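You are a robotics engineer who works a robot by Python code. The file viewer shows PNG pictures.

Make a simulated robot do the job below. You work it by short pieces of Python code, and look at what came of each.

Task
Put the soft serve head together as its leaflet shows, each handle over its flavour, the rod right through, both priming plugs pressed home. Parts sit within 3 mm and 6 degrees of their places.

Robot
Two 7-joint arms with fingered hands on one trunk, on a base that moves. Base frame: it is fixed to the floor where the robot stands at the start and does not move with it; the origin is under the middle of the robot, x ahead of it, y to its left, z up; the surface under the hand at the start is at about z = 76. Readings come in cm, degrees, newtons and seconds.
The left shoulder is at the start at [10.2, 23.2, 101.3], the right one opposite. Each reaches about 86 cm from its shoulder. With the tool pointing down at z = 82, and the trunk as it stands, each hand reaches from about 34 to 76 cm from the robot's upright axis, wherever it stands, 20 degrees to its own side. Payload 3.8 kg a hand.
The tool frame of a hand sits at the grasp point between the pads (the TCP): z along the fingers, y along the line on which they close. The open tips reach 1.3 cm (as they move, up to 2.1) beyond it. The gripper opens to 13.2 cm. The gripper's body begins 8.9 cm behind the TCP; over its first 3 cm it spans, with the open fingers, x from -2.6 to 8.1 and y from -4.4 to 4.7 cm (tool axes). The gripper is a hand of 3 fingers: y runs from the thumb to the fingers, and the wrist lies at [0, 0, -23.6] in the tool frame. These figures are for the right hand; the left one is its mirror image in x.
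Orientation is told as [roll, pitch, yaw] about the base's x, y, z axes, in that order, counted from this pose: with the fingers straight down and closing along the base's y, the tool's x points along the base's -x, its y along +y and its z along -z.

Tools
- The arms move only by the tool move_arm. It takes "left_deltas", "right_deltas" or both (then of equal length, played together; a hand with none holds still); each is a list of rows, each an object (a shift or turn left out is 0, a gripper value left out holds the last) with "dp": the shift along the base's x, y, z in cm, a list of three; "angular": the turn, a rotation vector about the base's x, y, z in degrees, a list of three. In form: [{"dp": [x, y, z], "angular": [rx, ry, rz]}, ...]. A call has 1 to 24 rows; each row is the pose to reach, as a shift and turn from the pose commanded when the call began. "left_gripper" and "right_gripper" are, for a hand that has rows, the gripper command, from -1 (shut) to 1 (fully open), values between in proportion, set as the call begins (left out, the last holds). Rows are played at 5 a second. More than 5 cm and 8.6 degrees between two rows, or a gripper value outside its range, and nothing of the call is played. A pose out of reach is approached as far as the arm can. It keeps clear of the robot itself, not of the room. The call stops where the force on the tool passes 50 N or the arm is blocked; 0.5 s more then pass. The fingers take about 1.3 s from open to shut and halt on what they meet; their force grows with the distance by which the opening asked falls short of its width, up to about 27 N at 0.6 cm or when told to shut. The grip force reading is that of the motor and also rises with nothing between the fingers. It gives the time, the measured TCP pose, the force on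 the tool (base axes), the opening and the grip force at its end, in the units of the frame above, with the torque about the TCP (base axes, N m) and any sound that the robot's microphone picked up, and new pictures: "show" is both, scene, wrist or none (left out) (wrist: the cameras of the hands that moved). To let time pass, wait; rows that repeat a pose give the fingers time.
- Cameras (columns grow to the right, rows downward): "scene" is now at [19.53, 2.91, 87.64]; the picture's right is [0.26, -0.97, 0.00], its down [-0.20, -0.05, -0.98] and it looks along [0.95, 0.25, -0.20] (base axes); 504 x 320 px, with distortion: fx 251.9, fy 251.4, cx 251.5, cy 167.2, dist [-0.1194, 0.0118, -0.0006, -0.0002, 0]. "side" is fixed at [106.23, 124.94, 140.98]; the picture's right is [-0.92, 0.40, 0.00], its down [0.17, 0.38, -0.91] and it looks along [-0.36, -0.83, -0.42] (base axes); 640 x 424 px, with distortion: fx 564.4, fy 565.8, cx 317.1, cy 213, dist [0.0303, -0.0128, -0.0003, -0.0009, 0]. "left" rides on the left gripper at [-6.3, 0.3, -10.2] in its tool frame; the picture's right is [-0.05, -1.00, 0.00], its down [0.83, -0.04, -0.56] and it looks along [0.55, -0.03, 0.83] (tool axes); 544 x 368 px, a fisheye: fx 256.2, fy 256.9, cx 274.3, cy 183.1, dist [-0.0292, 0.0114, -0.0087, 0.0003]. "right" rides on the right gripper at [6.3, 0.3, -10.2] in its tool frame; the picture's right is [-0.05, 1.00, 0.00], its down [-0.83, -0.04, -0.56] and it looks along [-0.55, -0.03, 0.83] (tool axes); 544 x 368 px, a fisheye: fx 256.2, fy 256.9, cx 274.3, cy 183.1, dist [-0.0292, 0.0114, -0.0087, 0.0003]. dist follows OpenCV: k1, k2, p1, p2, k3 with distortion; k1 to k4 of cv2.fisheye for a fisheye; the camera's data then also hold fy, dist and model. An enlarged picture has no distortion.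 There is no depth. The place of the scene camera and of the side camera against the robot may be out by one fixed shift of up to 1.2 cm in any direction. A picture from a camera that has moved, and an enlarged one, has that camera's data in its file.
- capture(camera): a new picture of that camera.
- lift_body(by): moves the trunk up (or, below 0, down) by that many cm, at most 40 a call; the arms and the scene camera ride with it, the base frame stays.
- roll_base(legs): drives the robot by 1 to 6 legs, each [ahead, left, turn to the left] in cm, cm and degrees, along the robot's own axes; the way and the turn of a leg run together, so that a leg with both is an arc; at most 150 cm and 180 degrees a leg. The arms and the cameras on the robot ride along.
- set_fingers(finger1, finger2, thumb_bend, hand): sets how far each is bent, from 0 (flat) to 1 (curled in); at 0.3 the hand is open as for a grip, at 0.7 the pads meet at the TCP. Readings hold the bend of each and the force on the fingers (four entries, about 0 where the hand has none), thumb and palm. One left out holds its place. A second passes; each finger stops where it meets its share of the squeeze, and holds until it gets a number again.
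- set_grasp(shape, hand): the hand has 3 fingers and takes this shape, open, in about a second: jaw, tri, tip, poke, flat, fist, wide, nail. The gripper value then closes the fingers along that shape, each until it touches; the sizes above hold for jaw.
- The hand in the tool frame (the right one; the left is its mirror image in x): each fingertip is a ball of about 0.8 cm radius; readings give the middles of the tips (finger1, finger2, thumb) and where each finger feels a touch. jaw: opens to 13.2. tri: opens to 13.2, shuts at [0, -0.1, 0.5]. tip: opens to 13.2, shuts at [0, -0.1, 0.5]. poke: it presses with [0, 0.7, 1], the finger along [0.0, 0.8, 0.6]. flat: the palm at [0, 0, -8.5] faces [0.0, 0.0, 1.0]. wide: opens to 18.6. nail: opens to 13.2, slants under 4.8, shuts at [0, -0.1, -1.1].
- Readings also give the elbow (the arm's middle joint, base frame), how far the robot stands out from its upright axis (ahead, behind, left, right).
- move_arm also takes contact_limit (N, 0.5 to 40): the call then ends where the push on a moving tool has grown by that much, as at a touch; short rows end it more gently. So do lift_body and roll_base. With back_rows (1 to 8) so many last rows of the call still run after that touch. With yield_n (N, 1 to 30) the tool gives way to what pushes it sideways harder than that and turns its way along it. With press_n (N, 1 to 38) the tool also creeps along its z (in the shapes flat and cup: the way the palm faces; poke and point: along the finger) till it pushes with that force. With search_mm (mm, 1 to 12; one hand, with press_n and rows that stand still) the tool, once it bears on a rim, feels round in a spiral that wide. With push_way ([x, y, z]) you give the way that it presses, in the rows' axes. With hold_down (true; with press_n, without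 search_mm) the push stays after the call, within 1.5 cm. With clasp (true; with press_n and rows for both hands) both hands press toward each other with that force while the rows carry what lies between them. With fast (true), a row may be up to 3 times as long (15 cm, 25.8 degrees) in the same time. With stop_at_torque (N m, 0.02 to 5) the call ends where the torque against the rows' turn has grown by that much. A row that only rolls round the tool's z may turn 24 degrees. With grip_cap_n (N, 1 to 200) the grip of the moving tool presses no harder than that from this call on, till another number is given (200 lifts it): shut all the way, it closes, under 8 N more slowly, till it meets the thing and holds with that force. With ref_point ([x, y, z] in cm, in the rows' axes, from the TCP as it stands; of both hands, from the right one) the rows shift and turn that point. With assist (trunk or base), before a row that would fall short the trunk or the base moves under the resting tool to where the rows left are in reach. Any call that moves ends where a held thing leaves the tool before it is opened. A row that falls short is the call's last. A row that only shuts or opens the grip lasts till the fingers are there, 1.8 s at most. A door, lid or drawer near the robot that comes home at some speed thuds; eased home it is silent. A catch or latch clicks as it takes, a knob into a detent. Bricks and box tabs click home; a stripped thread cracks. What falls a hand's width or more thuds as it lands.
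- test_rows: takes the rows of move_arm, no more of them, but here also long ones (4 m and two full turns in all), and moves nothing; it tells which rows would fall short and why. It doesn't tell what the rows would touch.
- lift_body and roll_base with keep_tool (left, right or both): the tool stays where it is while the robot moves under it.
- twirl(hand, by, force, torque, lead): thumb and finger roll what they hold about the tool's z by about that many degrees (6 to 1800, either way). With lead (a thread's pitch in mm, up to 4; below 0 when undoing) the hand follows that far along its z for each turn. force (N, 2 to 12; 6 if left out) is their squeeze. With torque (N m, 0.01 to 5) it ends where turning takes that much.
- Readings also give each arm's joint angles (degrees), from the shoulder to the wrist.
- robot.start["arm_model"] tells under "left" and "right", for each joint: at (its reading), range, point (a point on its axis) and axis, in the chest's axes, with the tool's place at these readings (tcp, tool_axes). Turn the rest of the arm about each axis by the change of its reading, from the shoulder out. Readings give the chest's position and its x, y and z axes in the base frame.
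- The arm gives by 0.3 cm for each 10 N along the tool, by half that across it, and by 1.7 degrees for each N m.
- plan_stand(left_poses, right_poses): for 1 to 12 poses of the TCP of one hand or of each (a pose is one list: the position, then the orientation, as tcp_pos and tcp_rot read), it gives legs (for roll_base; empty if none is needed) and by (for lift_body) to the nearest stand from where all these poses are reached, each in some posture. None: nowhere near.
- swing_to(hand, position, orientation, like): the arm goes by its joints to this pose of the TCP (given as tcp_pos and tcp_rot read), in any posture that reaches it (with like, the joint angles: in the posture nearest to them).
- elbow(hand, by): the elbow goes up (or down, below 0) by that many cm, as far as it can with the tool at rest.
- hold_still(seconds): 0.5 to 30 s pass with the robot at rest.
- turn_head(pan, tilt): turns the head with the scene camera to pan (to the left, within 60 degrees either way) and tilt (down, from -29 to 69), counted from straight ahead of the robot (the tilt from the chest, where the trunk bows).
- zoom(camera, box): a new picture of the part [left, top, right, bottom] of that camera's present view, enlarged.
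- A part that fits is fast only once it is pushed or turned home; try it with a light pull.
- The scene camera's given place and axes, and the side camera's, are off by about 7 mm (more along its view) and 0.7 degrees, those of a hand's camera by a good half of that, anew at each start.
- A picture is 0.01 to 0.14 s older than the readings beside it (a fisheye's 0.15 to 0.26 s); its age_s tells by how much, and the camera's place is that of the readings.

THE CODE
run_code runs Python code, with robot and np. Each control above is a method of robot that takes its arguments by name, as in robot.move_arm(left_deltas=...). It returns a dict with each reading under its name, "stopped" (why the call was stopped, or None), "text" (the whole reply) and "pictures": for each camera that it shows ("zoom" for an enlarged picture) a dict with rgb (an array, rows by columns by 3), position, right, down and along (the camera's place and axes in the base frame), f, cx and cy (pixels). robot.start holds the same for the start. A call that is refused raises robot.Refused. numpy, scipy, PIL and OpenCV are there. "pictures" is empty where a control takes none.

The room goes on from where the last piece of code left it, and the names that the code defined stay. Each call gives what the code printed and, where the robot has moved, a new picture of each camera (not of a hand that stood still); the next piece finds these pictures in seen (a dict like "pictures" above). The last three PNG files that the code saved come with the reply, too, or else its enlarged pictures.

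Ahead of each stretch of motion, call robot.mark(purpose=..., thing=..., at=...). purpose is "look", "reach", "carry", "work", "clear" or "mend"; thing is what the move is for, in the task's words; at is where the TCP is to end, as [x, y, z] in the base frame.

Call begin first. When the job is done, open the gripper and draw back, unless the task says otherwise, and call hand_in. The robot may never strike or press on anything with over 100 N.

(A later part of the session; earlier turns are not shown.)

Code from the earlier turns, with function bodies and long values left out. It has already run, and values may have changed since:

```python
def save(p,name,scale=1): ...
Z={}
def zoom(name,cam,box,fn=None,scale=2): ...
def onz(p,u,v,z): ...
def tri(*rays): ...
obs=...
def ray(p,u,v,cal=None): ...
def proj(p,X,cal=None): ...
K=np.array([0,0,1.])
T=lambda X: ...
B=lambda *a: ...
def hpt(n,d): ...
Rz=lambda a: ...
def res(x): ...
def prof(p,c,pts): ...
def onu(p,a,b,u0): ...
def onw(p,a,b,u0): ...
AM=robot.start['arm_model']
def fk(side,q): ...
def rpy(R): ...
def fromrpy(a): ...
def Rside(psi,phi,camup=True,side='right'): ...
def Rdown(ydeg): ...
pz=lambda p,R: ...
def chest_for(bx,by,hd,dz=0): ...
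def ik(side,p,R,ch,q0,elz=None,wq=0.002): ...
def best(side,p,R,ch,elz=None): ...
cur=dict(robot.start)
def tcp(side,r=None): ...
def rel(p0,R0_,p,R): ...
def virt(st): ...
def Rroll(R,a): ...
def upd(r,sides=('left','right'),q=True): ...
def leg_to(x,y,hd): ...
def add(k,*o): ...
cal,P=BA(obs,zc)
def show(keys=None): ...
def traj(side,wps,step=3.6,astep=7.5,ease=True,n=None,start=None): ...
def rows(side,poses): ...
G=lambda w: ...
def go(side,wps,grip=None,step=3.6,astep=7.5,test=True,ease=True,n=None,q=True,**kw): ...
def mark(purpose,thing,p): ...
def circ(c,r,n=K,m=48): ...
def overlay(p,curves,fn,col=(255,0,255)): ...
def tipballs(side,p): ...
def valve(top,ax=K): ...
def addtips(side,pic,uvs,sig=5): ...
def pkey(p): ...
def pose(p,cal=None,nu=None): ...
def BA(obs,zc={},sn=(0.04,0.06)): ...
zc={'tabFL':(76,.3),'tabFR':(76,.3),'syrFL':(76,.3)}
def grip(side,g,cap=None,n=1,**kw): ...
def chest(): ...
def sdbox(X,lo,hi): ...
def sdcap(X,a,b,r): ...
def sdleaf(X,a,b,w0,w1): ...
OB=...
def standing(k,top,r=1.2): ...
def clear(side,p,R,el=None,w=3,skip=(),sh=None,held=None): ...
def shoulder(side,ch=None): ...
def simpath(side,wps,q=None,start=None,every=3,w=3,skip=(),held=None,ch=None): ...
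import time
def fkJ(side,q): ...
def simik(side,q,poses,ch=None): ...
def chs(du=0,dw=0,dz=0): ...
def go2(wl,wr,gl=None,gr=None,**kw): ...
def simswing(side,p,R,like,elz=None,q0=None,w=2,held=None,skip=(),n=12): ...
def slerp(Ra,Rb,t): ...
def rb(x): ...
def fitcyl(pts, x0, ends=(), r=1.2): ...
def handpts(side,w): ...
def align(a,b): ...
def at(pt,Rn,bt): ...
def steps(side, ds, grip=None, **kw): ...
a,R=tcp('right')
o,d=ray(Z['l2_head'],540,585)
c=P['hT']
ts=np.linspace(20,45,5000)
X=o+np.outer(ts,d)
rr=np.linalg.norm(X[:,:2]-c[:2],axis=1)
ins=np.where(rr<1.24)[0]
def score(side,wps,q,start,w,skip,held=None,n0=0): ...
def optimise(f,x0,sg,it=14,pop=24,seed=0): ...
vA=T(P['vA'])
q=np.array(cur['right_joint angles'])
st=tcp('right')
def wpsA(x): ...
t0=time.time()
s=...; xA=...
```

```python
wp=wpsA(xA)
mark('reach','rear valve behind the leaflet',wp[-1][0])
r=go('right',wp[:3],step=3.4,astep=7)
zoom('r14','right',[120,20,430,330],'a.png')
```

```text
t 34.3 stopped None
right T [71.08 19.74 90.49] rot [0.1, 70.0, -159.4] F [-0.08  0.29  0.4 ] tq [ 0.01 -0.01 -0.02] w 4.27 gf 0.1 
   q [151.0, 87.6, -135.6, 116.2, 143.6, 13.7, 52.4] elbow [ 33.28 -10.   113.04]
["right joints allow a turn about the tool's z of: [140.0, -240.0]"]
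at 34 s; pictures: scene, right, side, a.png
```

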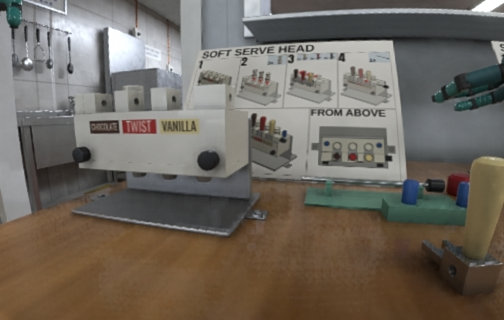

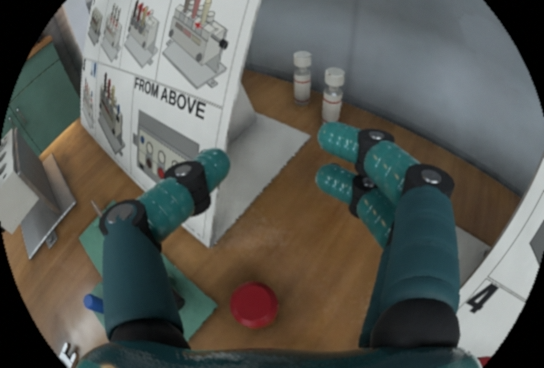

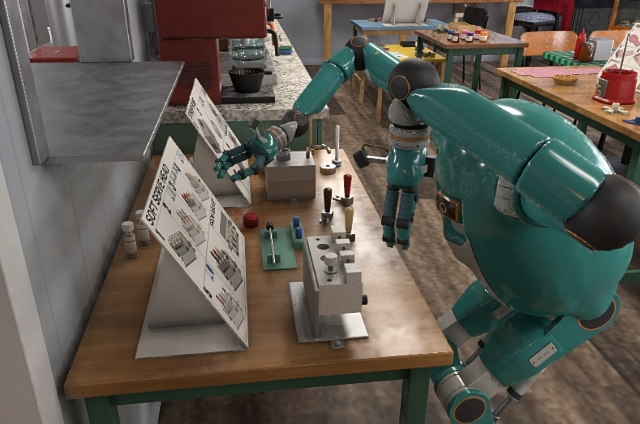

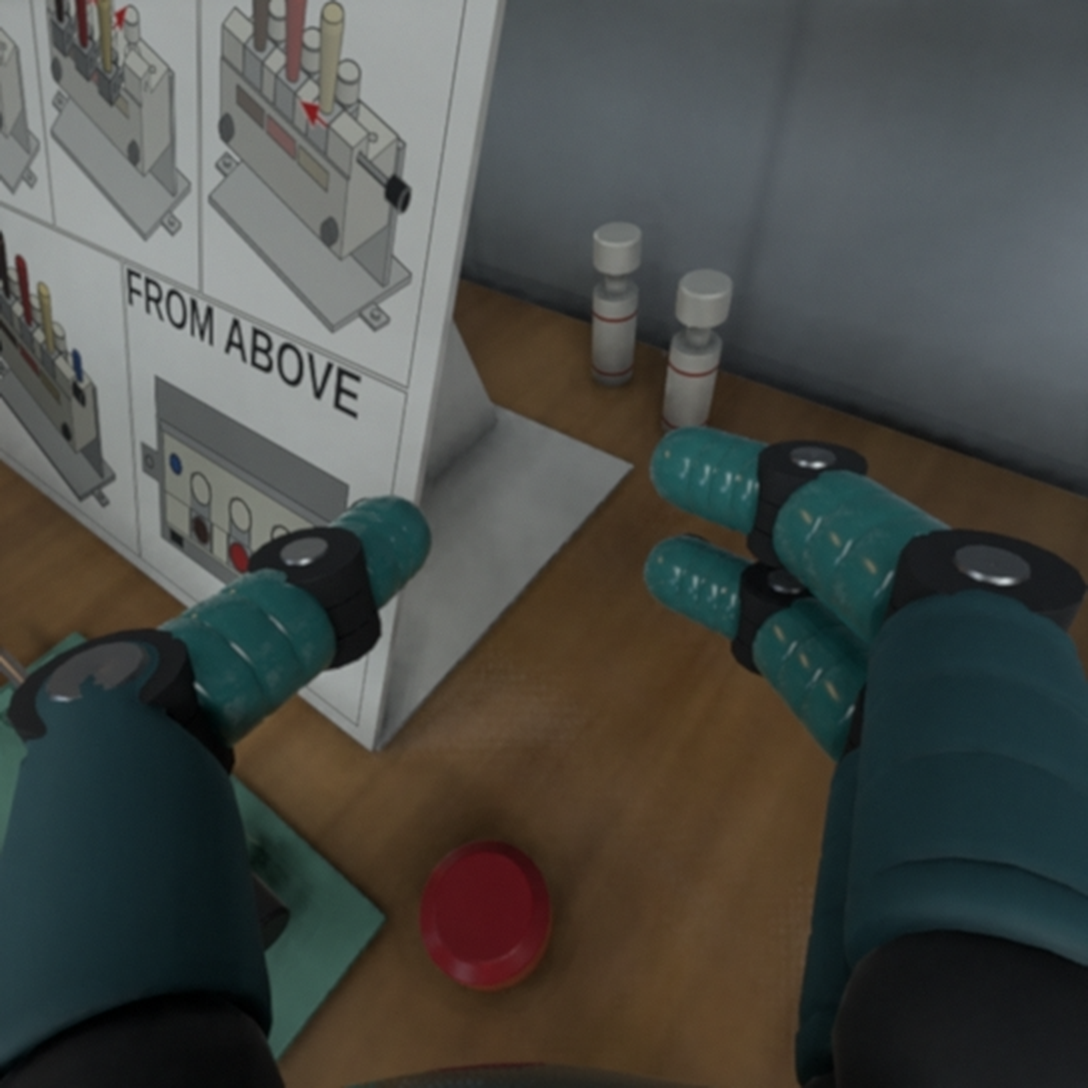

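```python
zoom('r14b','right',[280,40,360,130],'a.png')
add('standRR',('r14',632,466));add('cap',('r14',484,927));add('matRR',('r14',385,917));add('vA',('r14',705,282));add('vB',('r14',617,233))
BA(obs,zc);show(['vA','vB','standRR','cap'])
print('leaf edge',T(onw(Z['r14'],505,0,26.45)),T(onw(Z['r14'],376,750,26.45)),T(onz(Z['r14'],376,750,76.1)))
overlay(Z['r14b'],valve(P['vA'])+valve(P['vB']),'a.png')
vA=T(P['vA']);wp=wpsA(xA);simpath('right',wp[3:],every=1,w=4.2,skip=('vA',))
print(robot.test_rows(right_deltas=rows('right',traj('right',wp[3:],step=2.6)))['text'])
```

```text
{'scene': array([0.27, 0.92, 0.36, 0.56, 0.44, 0.22]), 'side': array([ 0.21,  0.35, -0.34, -0.54,  0.49, -0.06]), 'left': array([ 0.11, -0.37,  0.01,  0.12, -0.  ,  0.09]), 'right': array([ 0.17,  0.25, -0.15, -0.23, -0.64,  0.05])} rms 0.59
vA [91.55 25.64 84.51] [2.0, 0.1, 3.8, 0.7, 1.6]
vB [93.6  31.54 84.53] [1.0, 0.6, 1.2, 0.5]
standRR [87.29 26.42 76.4 ] [0.2, 0.8, 0.7]
cap [65.93 18.98 79.15] [2.1, 3.7, 6.0, 3.8, 9.6]
leaf edge [79.73 26.45 96.35] [68.17 26.45 76.82] [68.27 26.81 76.1 ]
0 [73. 20. 90.] [ 149.   84. -135.  114.  145.   18.   53.] 0.0 el [ 35.  -9. 113.] [('leaf2', 3.8), ('leaf1', 4.3)]
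1 [76. 20. 88.] [ 145.   78. -135.  109.  147.   24.   55.] 0.0 el [ 38.  -7. 113.] [('leaf1', 3.1), ('leaf2', 3.7)]
2 [79. 20. 86.] [ 141.   72. -134.  104.  152.   30.   56.] 0.0 el [ 40.  -4. 112.] [('leaf1', 2.6), ('leaf2', 3.2)]
3 [82. 20. 85.] [ 138.   65. -134.   98.  157.   34.   57.] 0.0 el [ 43.  -2. 111.] [('leaf2', 2.9), ('leaf1', 3.0)]
4 [86. 20. 84.] [ 133.   61. -130.   89.  153.   33.   61.] 0.0 el [ 44.  -0. 108.] [('leaf2', 3.5), ('leaf1', 5.0)]
5 [88. 22. 83.] [ 128.   56. -126.   79.  149.   31.   65.] 0.0 el [ 46.   2. 106.] [('leaf2', 4.1), ('leaf1', 4.3)]
6 [90. 24. 83.] [ 125.   51. -123.   72.  146.   30.   67.] 0.0 el [ 47.   4. 104.] [('leaf1', 3.5), ('table', 3.7)]
7 [91. 25. 82.] [ 123.   49. -122.   68.  144.   29.   69.] 0.0 el [ 48.   5. 103.] [('vB', 2.6), ('table', 3.4)]
every row is in reach
right fingertips at the last pose, as now bent (base frame): [[95.7, -3.2, 83.4], [95.2, -3.2, 81.0], [94.8, 2.8, 82.2]]
at 34 s; pictures: scene, side, a.png
```

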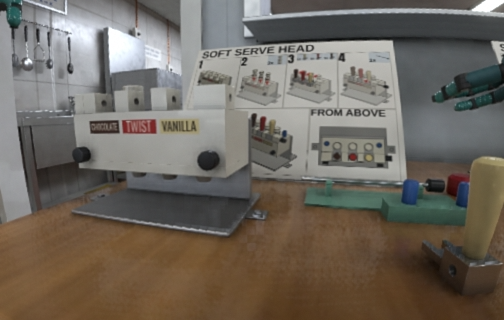

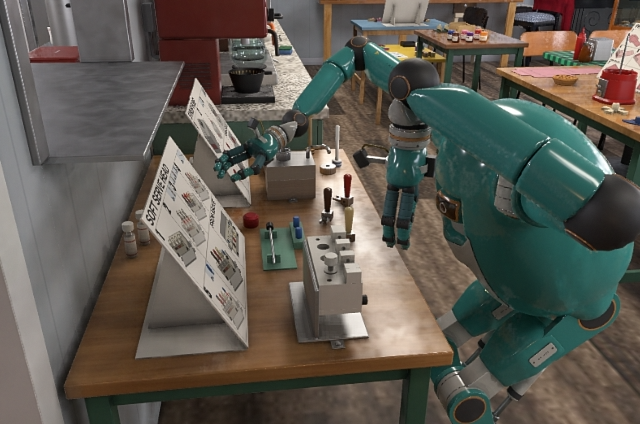

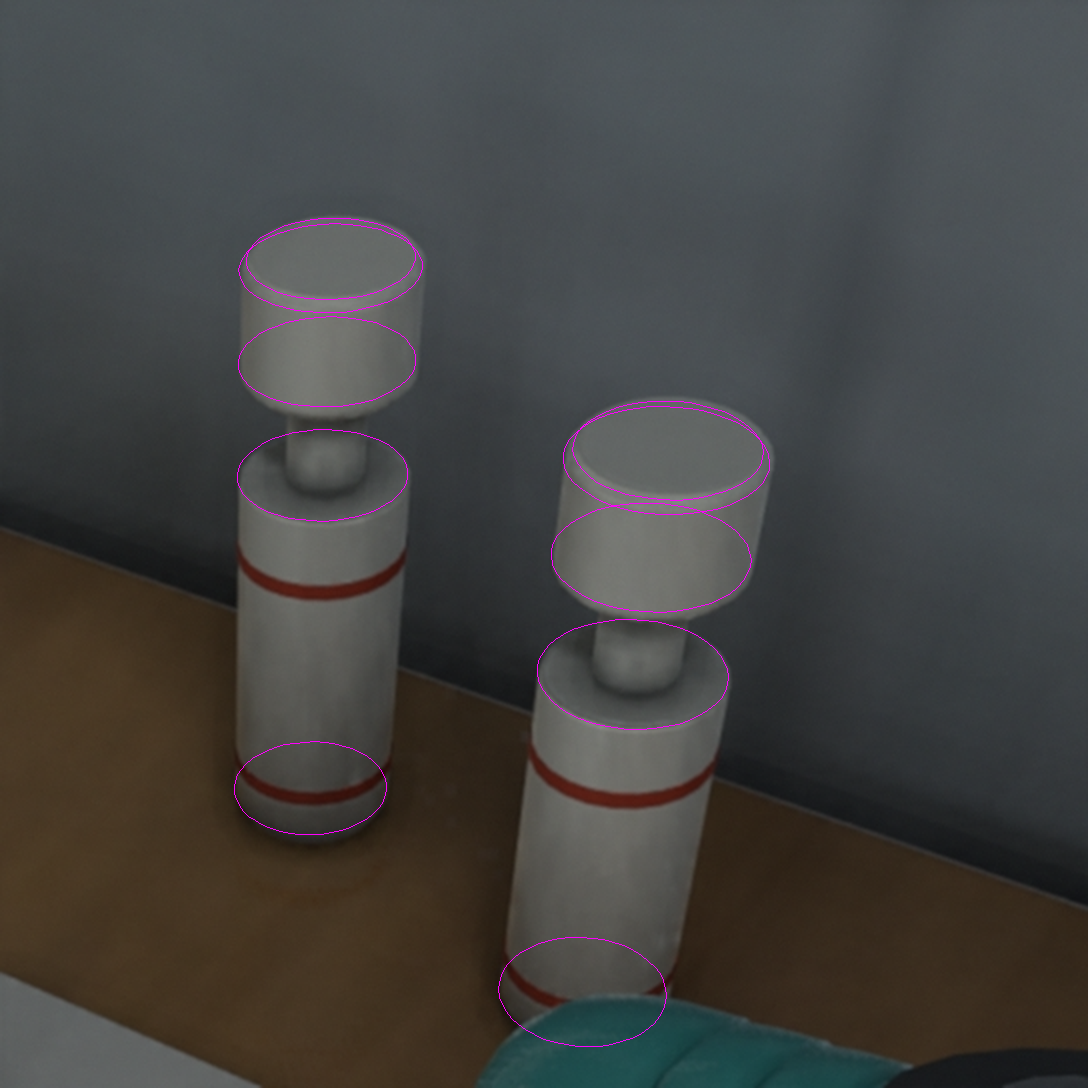

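```python
RgA=Rside(23,10);gA=B(vA[0],vA[1],82.25)-RgA@[0.05,-.15,.45]
wp=[wpsA(xA)[3],(gA-3.2*RgA[:,2]+[0,0,.1],RgA),(gA,RgA)]
simpath('right',wp,every=2,w=4.2,skip=('vA',))
mark('reach','rear valve behind the leaflet',gA)
r=go('right',wp,step=2.4,astep=5)
p=zoom('r15','right',[170,70,390,330]);overlay(p,valve(P['vA'])+tipballs('right',p),'a.png')
p=zoom('sd15','side',[100,195,180,270]);overlay(p,valve(P['vA'])+tipballs('right',p),'b.png')
```

```text
0 [73. 20. 90.] [ 149.   84. -135.  114.  145.   17.   53.] 0.0 el [ 35.  -9. 113.] [('leaf2', 3.8), ('leaf1', 4.3)]
2 [79. 20. 86.] [ 141.   72. -134.  104.  151.   29.   56.] 0.0 el [ 40.  -4. 112.] [('leaf1', 2.7), ('leaf2', 3.2)]
4 [85. 21. 84.] [ 132.   61. -129.   89.  151.   34.   61.] 0.0 el [ 44.  -0. 108.] [('leaf2', 3.9), ('leaf1', 4.4)]
6 [90. 25. 83.] [ 124.   52. -122.   72.  141.   29.   70.] 0.0 el [ 47.   4. 104.] [('leaf1', 3.2), ('table', 3.6)]
7 [91. 25. 82.] [ 122.   50. -121.   67.  139.   27.   72.] 0.0 el [ 47.   5. 103.] [('vB', 2.6), ('table', 3.4)]
t 37.1 stopped None
right T [91.35 25.58 82.23] rot [0.9, 79.9, -172.0] F [-0.91  0.26 -0.1 ] tq [ 0.03 -0.   -0.02] w 4.27 gf 0.0 
   q [122.0, 49.8, -119.0, 67.4, 140.2, 26.8, 69.8] elbow [ 47.55   4.84 102.01]
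["right joints allow a turn about the tool's z of: [160.0, -260.0]"]
at 37 s; pictures: scene, right, side, a.png, b.png
```

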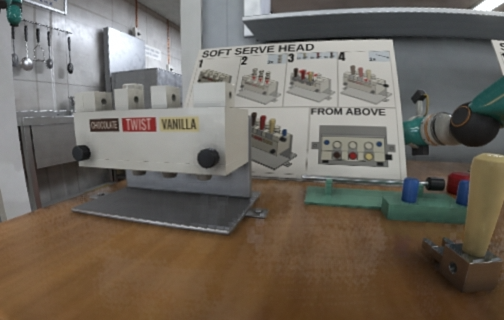

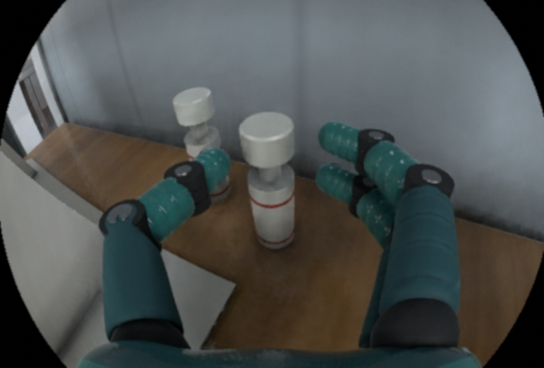

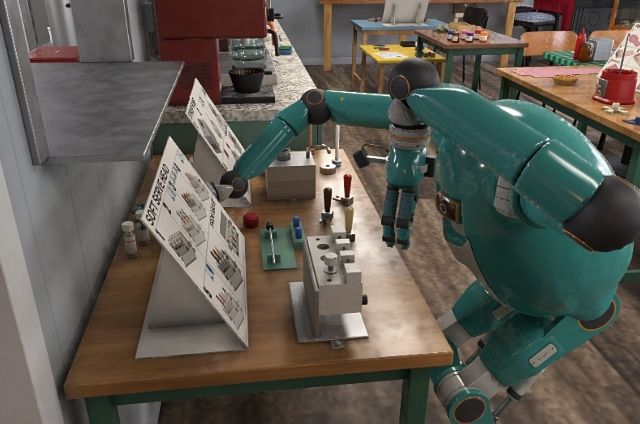

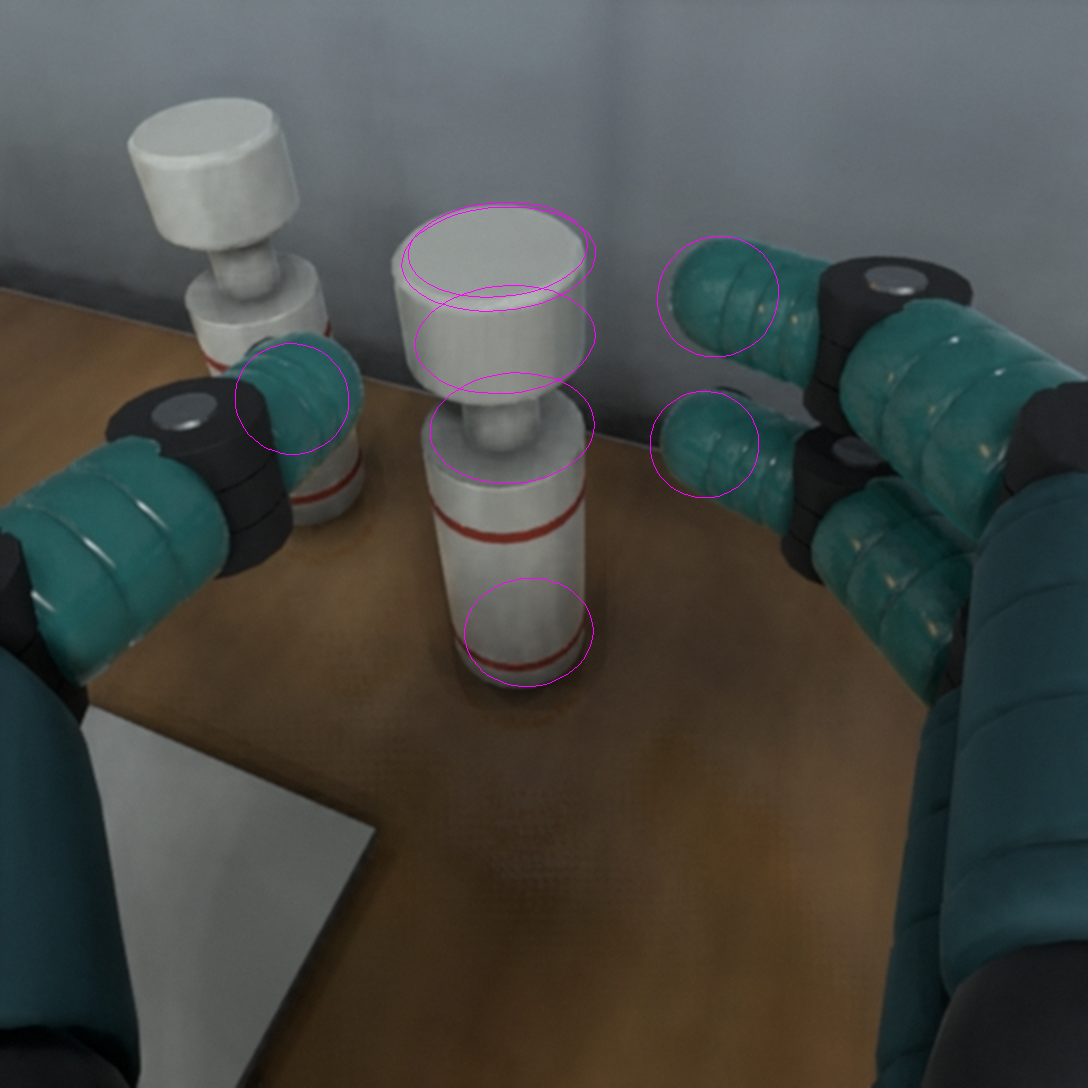

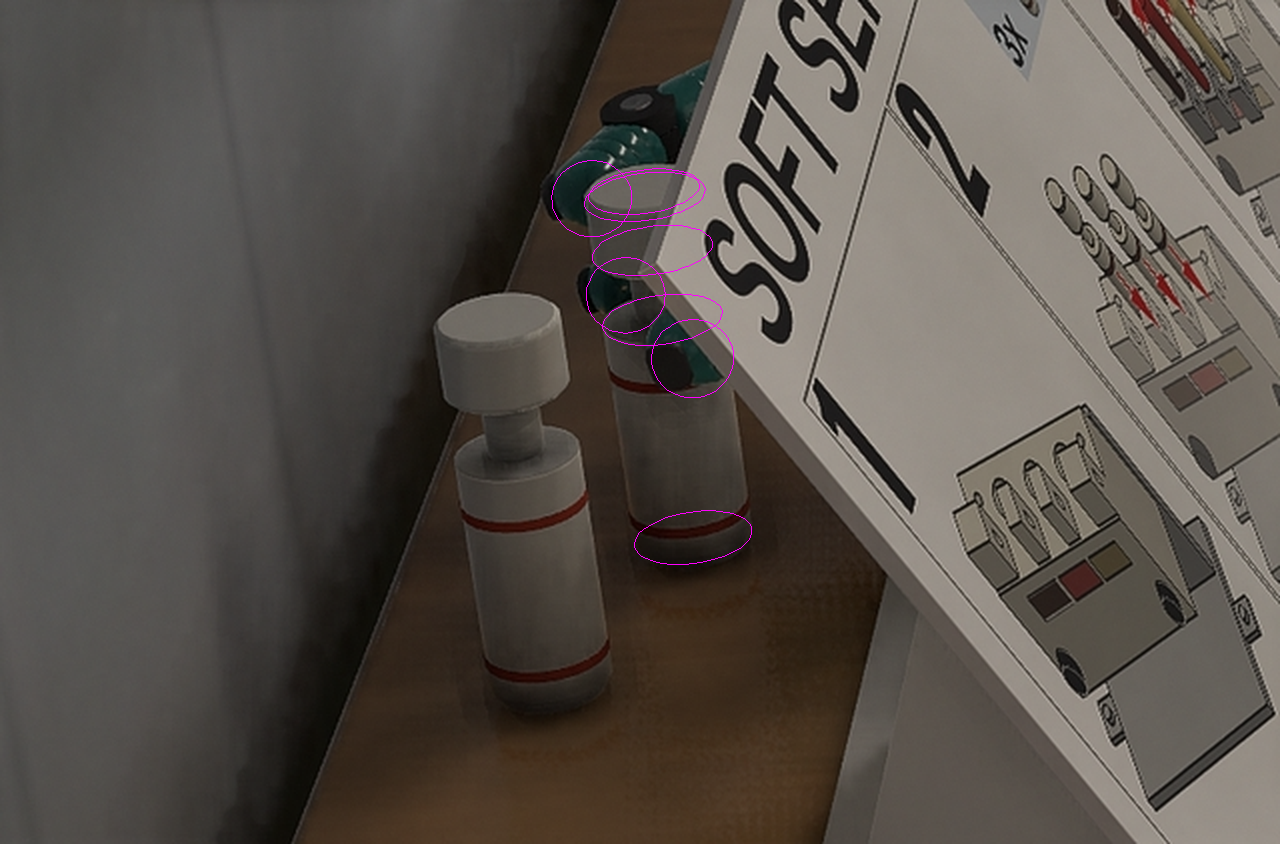

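```python
add('vA',('r15',489,251));add('vB',('r15',203,128),('sd15',497,318));add('standRR',('r15',376,827))
obs['cap']=obs['cap'][:1]
BA(obs,zc);show(['vA','vB','hT','hV'])
a,R=tcp('right');nk=P['vA']-[0,0,2.2];print(R.T@(nk-a))
```

```text
{'scene': array([0.26, 0.91, 0.41, 0.52, 0.42, 0.24]), 'side': array([ 0.2 ,  0.42, -0.18, -0.53,  0.49, -0.11]), 'left': array([ 0.09, -0.41,  0.03,  0.1 , -0.01,  0.07]), 'right': array([ 0.21,  0.27, -0.12, -0.23, -0.7 , -0.01])} rms 0.53
vA [91.51 25.68 84.47] [1.4, 0.2, 3.0, 0.4, 1.4, 0.4]
vB [93.51 31.57 84.47] [0.8, 2.0, 1.7, 1.0, 0.8, 3.9]
hT [52.92 58.19 87.66] [3.9, 2.6, 2.1, 1.8, 2.2]
hV [52.87 53.63 87.69] [0.6, 1.8, 0.4, 1.1]
[ 0.07 -0.03  0.18]
at 37 s; pictures: none, as the robot has not moved
```

```python
grip('right',G(1.05))
p=zoom('r16','right',[190,90,370,330],'a.png')
```

```text
t 38.4 stopped None
right T [91.33 25.55 82.27] rot [1.0, 79.9, -171.9] F [-0.14 -0.25 -0.3 ] tq [-0.01 -0.01  0.01] w 1.88 gf 25.7 
   q [122.1, 49.8, -119.1, 67.5, 140.3, 26.9, 69.7] elbow [ 47.55   4.84 102.01]
[[1.16, 1.35, 0.46], [-1.15, 1.4, 0.43], [0.09, -1.42, 0.25]] [9.4, 9.6, 0.0, 0.0, 22.4, 0.1]
["right joints allow a turn about the tool's z of: [160.0, -260.0]"]
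at 38 s; pictures: scene, right, side, a.png
```

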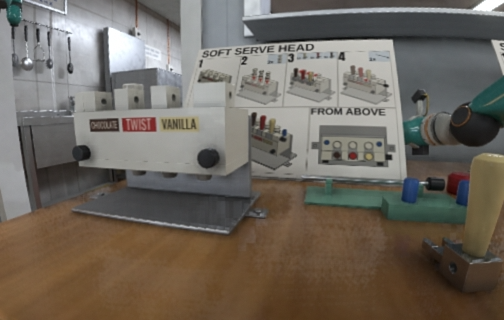

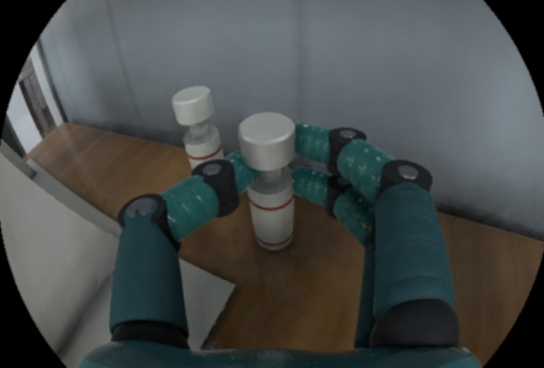

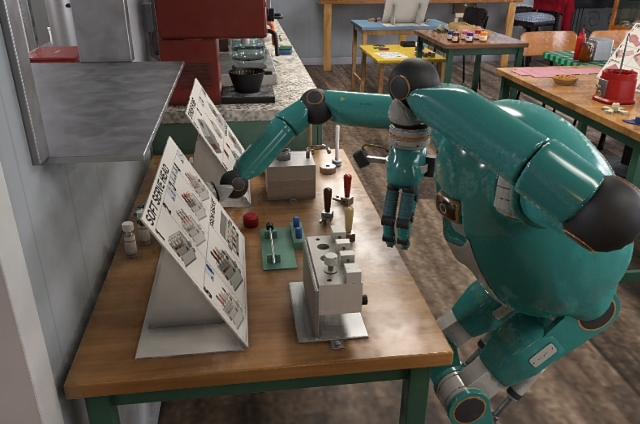

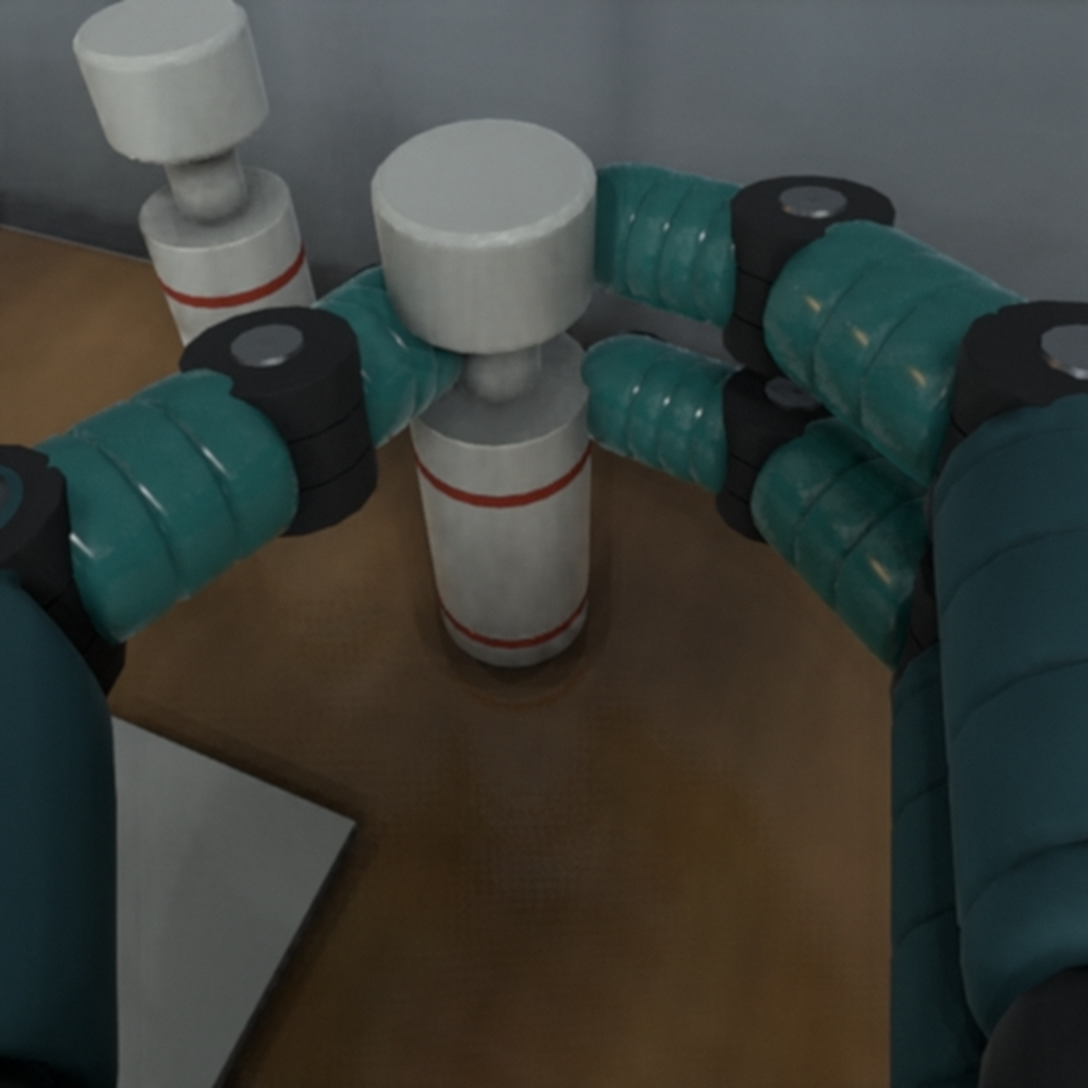

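```python
a,R=tcp('right')
sil=[('r16',372,195),('r16',597,185),('r16',385,290),('r16',417,455),('r16',590,445),('r16',441,602),('r16',588,595)]
top,ax=fitcyl(sil,P['vA'],[('r16',484,174,0)]);print(T(top),T(ax)*57.3)
VLEN=8.4
bt=R.T@(P['vA']-[0,0,VLEN]-a);axt=R.T@K;heldV=np.array([np.r_[bt+axt*h,1.2] for h in(1.2,3,5,7.2)])
Rn=Rz(100-23)@R
wp=[(a+[0,0,1.2]-0.6*R[:,2],R),(B(83,19.7,85.6),Rside(19,14)),(B(71.5,20,91),Rside(37,19)),(B(63,38,98),Rside(62,11)),(at(P['hT']+B(1,-3.5,4.2),Rn,bt),Rz(-6)@Rn),(at(P['hT']+[0,0,1.0],Rn,bt),Rn)]
simpath('right',wp,every=2,w=1.5,skip=('vA','table'),held=heldV)
print(clear('right',at(P['hT']-[0,0,2.3],Rn,bt),Rn,w=4.2))
```

```text
fit res [-0.6  0.2  1.2 -0.8 -0.6  0.2  0.3 -0.1 -0.  -0.2]
[91.15 25.54 84.64] [-1.65 -1.67 57.25]
0 [90. 25. 84.] [ 125.   52. -121.   72.  144.   27.   67.] 0.0 el [ 47.   4. 104.] [('leaf1', 2.8), ('vB', 3.9)]
2 [85. 21. 85.] [ 133.   63. -128.   90.  153.   32.   59.] 0.0 el [ 44.  -1. 109.] [('leaf2', 3.5), ('leaf1', 4.6)]
4 [79. 20. 87.] [ 141.   74. -132.  105.  150.   29.   55.] 0.0 el [ 40.  -5. 112.] [('leaf1', 3.3), ('leaf2', 3.5)]
6 [72. 20. 90.] [ 148.   86. -133.  115.  144.   16.   53.] 0.0 el [ 34. -10. 113.] [('leaf2', 4.9), ('leaf1', 5.1)]
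8 [68. 24. 94.] [ 142.   93. -118.  119.  133.    6.   58.] 0.0 el [ 32. -12. 111.] [('leaf1', 5.6), ('cap', 9.4)]
10 [66. 30. 97.] [ 141.   88. -112.  121.  132.    6.   60.] 0.0 el [ 34. -10. 111.] [('leaf1', 8.0), ('spout', 12.1)]
12 [64. 36. 98.] [ 138.   81. -107.  122.  131.    8.   62.] 0.0 el [ 37.  -8. 111.] [('leaf1', 10.5), ('spout', 13.5)]
14 [60. 43. 98.] [124.  75. -88. 119. 124.  -0.  65.] 0.0 el [ 40.  -6. 107.] [('body', 7.9), ('lug1', 10.7)]
16 [57. 49. 98.] [114.  64. -72. 115. 125. -11.  59.] 0.0 el [ 44.  -3. 103.] [('body', 4.2), ('lug1', 5.5)]
18 [54. 55. 98.] [108.  49. -62. 105. 129. -25.  47.] 0.0 el [47.  4. 98.] [('lug2', 3.0), ('lug1', 4.0)]
20 [53. 58. 95.] [105.  42. -61.  98. 130. -30.  40.] 0.0 el [48.  7. 95.] [('body', 1.0), ('lug2', 1.3)]
[('lug2', 0.8), ('lug1', 1.3)]
at 38 s; pictures: none, as the robot has not moved
```

```python
def score2(side,wps,q,start,w,skip,held=None,n0=0,n1=0):
    ps=traj(side,wps,start=start);o=simik(side,q,ps);sh=shoulder(side)
    cl=np.array([clear(side,*ps[i],o[i][2],w,skip,sh,held)[0][1] for i in range(n0,len(o)-n1)]);err=max(x[1] for x in o)
    rg=np.array(AM[side]['range']);Q=np.array([x[0] for x in o]);m=np.minimum(Q-rg[:,0],rg[:,1]-Q).min()
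    return -np.log(np.exp(-2*np.minimum(cl,5)).sum())/2-3*max(0,err-.1)-0.1*max(0,8-m)-0.03*len(ps)-0.05*max(0,np.abs(np.diff(Q,axis=0)).max()-14)-0.15*max(0,14-Q[:,5].min()),cl.min(),m,Q[:,5].min(),o[-1][2]
q=np.array(cur['right_joint angles']);st=tcp('right')
def wpsB(x,bore):
    Rn=Rz(x[10]-23)@R
    return [(a+[0,0,1.2]-0.6*R[:,2],R),(B(83,19.7,85.6),Rside(19,13)),(B(x[0],x[1],x[2]),Rside(x[3],x[4])),(B(x[5],x[6],x[7]),Rside(x[8],x[9])),(at(bore+B(1.2,-3.5,4.2),Rn,bt),Rz(-6)@Rn),(at(bore+[0,0,1.0],Rn,bt),Rn)]
xB,s=optimise(lambda x:score2('right',wpsB(x,P['hT']),q,st,1.5,('vA','table'),heldV,0,3),[71.5,20.5,90,38,14, 63,38,97,68,4, 100],[1.5,1,1,4,3, 2,2,1,5,3, 4],it=10,pop=20)
print(xB,s);wp=wpsB(xB,P['hT']);simpath('right',wp,every=2,w=1.5,skip=('vA','table'),held=heldV)
```

```text
[70.92 19.4  91.02 30.74 12.6  62.32 36.98 96.34 64.26  4.02 96.43] (np.float64(1.6477240081707523), np.float64(2.8), np.float64(10.248960521722893), np.float64(16.559839495302445), array([ 46.22,  10.49, 113.67]))
0 [90. 25. 84.] [ 125.   52. -121.   72.  144.   27.   67.] 0.0 el [ 47.   4. 104.] [('leaf1', 2.8), ('vB', 3.9)]
2 [85. 21. 85.] [ 133.   63. -128.   90.  152.   33.   59.] 0.0 el [ 44.  -1. 108.] [('leaf2', 3.5), ('leaf1', 4.6)]
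4 [79. 20. 87.] [ 139.   73. -132.  107.  151.   35.   54.] 0.0 el [ 40.  -5. 111.] [('leaf1', 3.4), ('leaf2', 3.6)]
6 [72. 19. 90.] [ 146.   85. -134.  119.  146.   30.   50.] 0.0 el [ 34. -10. 112.] [('leaf2', 4.8), ('leaf1', 5.5)]
8 [68. 23. 93.] [ 141.   93. -124.  123.  125.   19.   64.] 0.0 el [ 31. -12. 110.] [('leaf1', 5.6), ('spout', 7.1)]
10 [65. 29. 95.] [ 137.   89. -117.  124.  112.   19.   75.] 0.0 el [ 34. -11. 110.] [('leaf1', 7.6), ('spout', 8.9)]
12 [63. 36. 96.] [ 134.   81. -111.  122.  101.   20.   85.] 0.0 el [ 37.  -8. 110.] [('leaf1', 10.1), ('spout', 10.4)]
14 [60. 42. 97.] [ 136.   74. -108.  120.   92.   17.   96.] 0.0 el [ 40.  -5. 111.] [('body', 7.3), ('lug1', 10.2)]
16 [57. 49. 98.] [ 140.   64. -109.  116.   80.   17.  111.] 0.0 el [ 43.  -0. 112.] [('body', 3.9), ('lug1', 5.4)]
18 [54. 55. 98.] [ 147.   51. -114.  108.   68.   25.  128.] 0.0 el [ 45.   7. 115.] [('lug2', 3.1), ('body', 4.0)]
20 [53. 58. 95.] [ 145.   44. -115.  102.   65.   29.  129.] 0.0 el [ 46.  10. 114.] [('body', 1.0), ('lug2', 1.3)]
at 38 s; pictures: none, as the robot has not moved
```

```python
print(len(traj('right',wp,3.2,6.67)))
mark('carry','valve into the twist bore',wp[-1][0]-[0,0,3.2])
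r=go('right',wp,step=3.2,astep=6.67)
print(cur['right_fingertips'],cur['right_finger forces'])
zoom('r17','right',[190,90,370,330],'a.png');zoom('sc17','scene',[60,10,230,125],'b.png');zoom('sd17','side',[290,200,380,290],'c.png')
```

```text
24
t 43.7 stopped None
right T [52.9  57.87 94.72] rot [-0.8, 80.1, -100.1] F [ 0.47  1.28 -0.7 ] tq [-0.02 -0.01 -0.05] w 1.79 gf 27.5 
   q [142.7, 44.9, -113.1, 102.5, 62.7, 27.8, 130.1] elbow [ 46.17  10.29 112.85]
["right joints allow a turn about the tool's z of: [50.0, -360.0]"]
[[1.16, 1.35, 0.46], [-1.15, 1.4, 0.43], [0.09, -1.42, 0.25]] [10.6, 11.0, 0.0, 0.1, 25.6, 0.1]
at 44 s; pictures: scene, right, side, a.png, b.png, c.png
```

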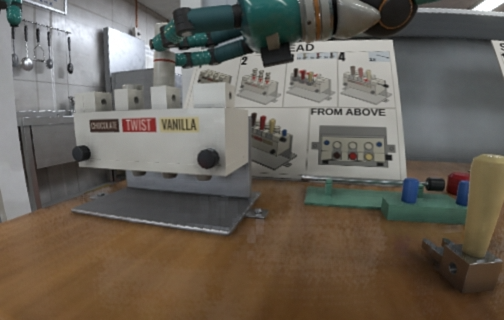

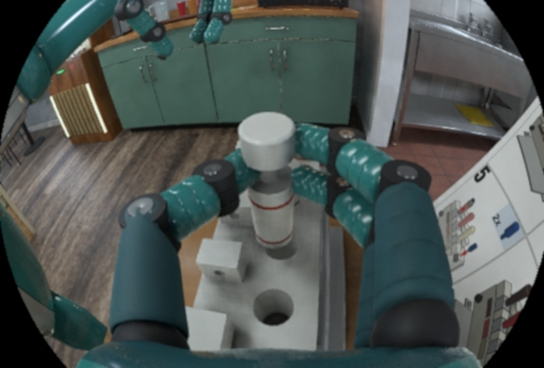

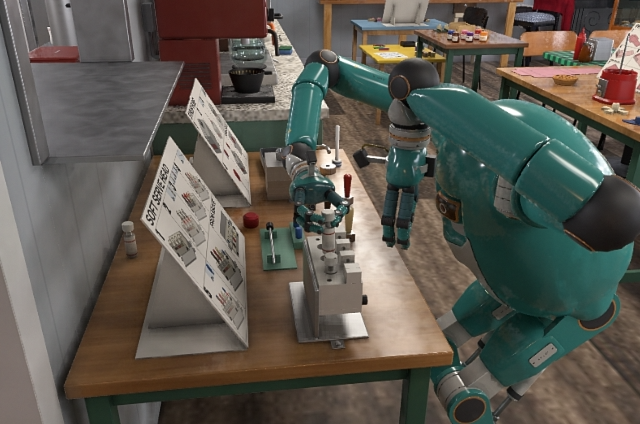

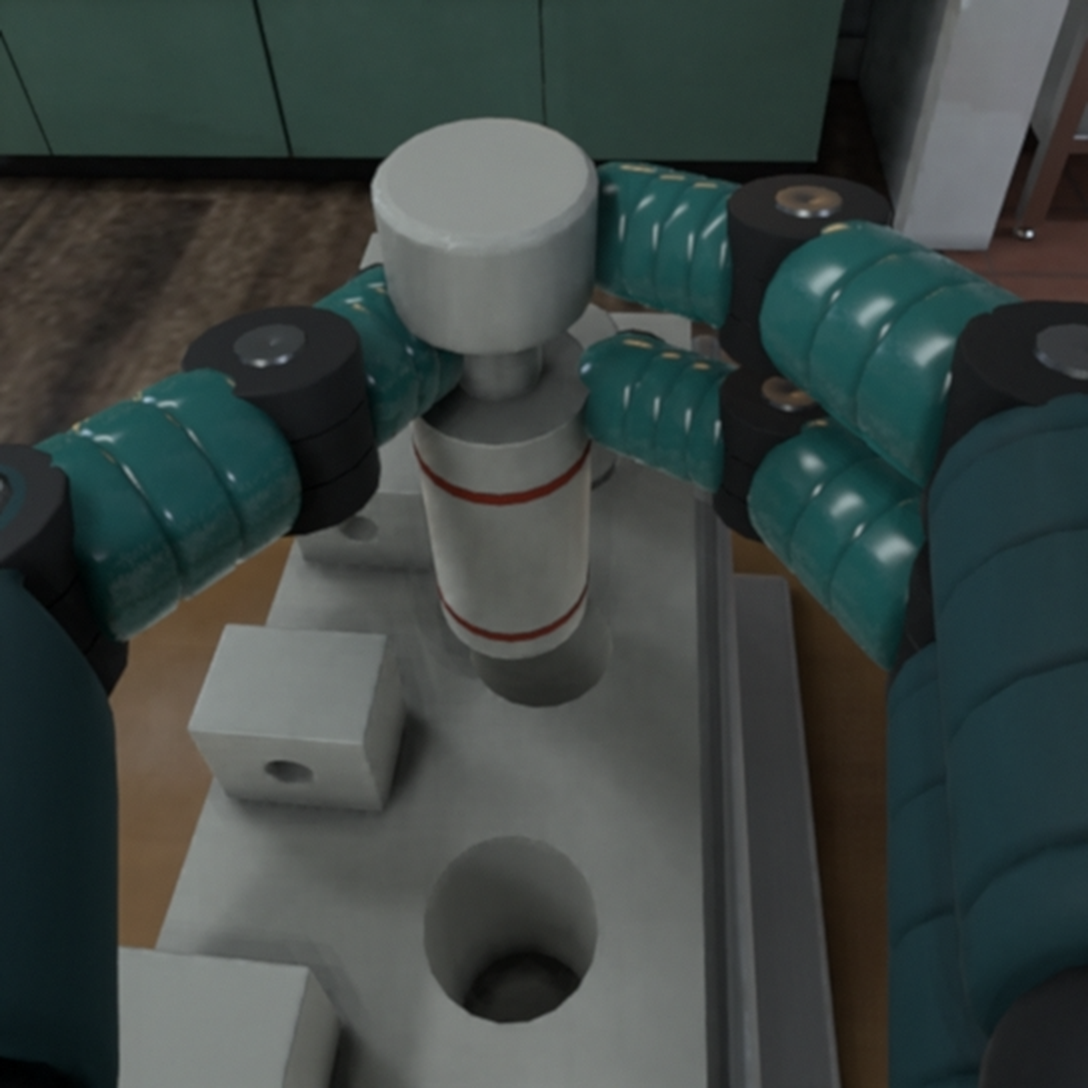

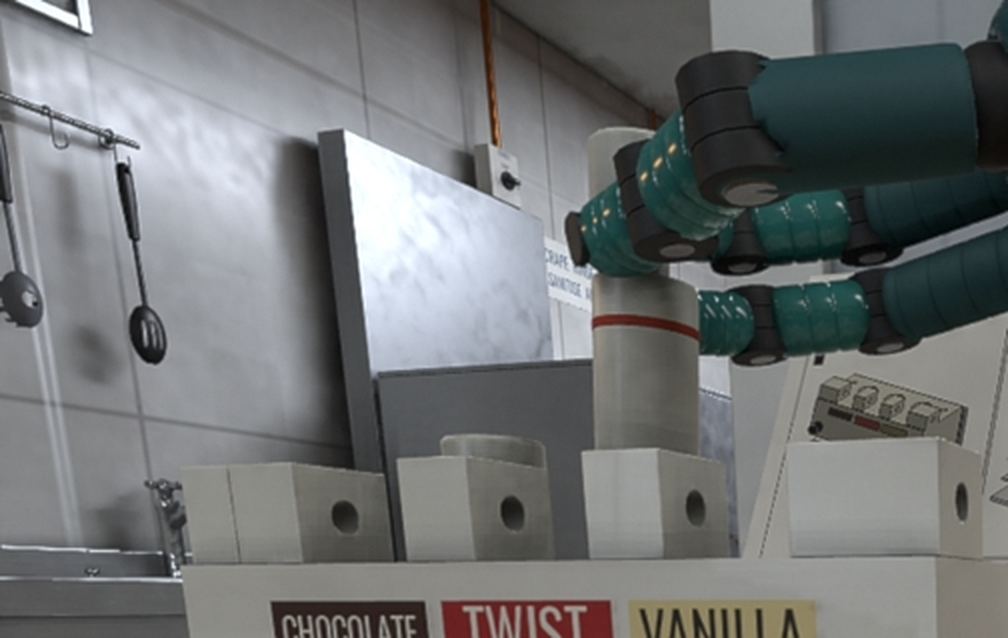

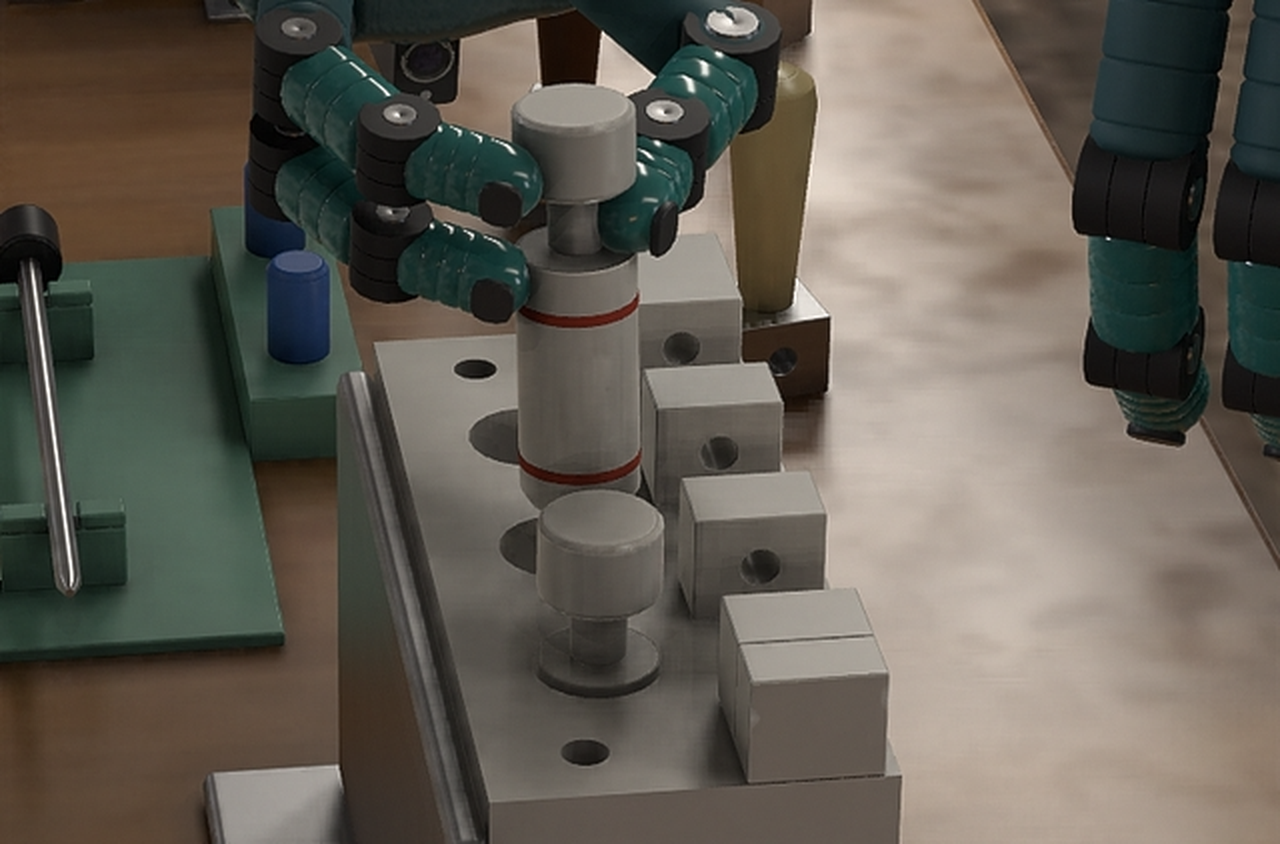

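```python
add('hV',('r17',511,928));add('rh2',('r17',288,771));add('lug2TRR',('r17',362,743));add('lug2TRF',('r17',189,729));add('lug2TLF',('r17',225,626));add('lug2TLR',('r17',387,634));add('lug1TLR',('r17',308,967));add('cornerRL',('r17',690,317))
add('rh4',('sc17',345,517));add('rh3',('sc17',512,513));add('rh2',('sc17',695,508));add('rodhole',('sc17',962,501))
BA(obs,zc);show(['hT','hV'])
a,R=tcp('right')
sil=[('r17',372,195),('r17',598,185),('r17',385,290),('r17',416,450),('r17',591,445),('r17',440,595),('r17',588,588),('sc17',587,145),('sc17',592,320),('sc17',699,335),('sc17',594,440),('sc17',699,440),('sd17',512,118),('sd17',635,118),('sd17',638,300),('sd17',517,330),('sd17',520,460),('sd17',641,455)]
top,ax=fitcyl(sil,a+[0,0,2],[('r17',485,173,0),('sd17',573,106,0)])
print('top',T(top),'axis',T(ax)*57.3,'bottom',T(top-VLEN*ax),'tool',R.T@(top-2.15*ax-a),R.T@ax*57.3)
overlay(Z['r17'],[circ(P['hT'],1.24),circ(P['hV'],1.24)]+valve(top,ax),'a.png')
```

```text
{'scene': array([0.27, 0.91, 0.42, 0.52, 0.4 , 0.23]), 'side': array([ 0.23,  0.43, -0.18, -0.53,  0.48, -0.12]), 'left': array([ 0.1 , -0.41,  0.05,  0.09,  0.  ,  0.06]), 'right': array([ 0.18,  0.27, -0.13, -0.21, -0.63,  0.01])} rms 0.54
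hT [52.91 58.18 87.65] [4.3, 2.5, 2.2, 1.9, 2.1]
hV [52.85 53.61 87.67] [2.3, 1.3, 0.5, 0.6, 1.0]
fit res [-0.2 -0.4  1.7 -0.1 -0.8  0.7 -0.5  0.7 -0.3  0.2  0.5 -0.7  0.1 -1.3 -1.1  0.5  0.8 -0.6  0.5 -0.1 -0.1  0.4 -0.4  0.4]
top [52.68 57.83 97.2 ] axis [ 1.46 -2.69 57.22] bottom [52.47 58.22 88.81] tool [ 0.34 -0.27  0.03] [ 55.88   1.01 -12.63]
at 44 s; pictures: a.png
```

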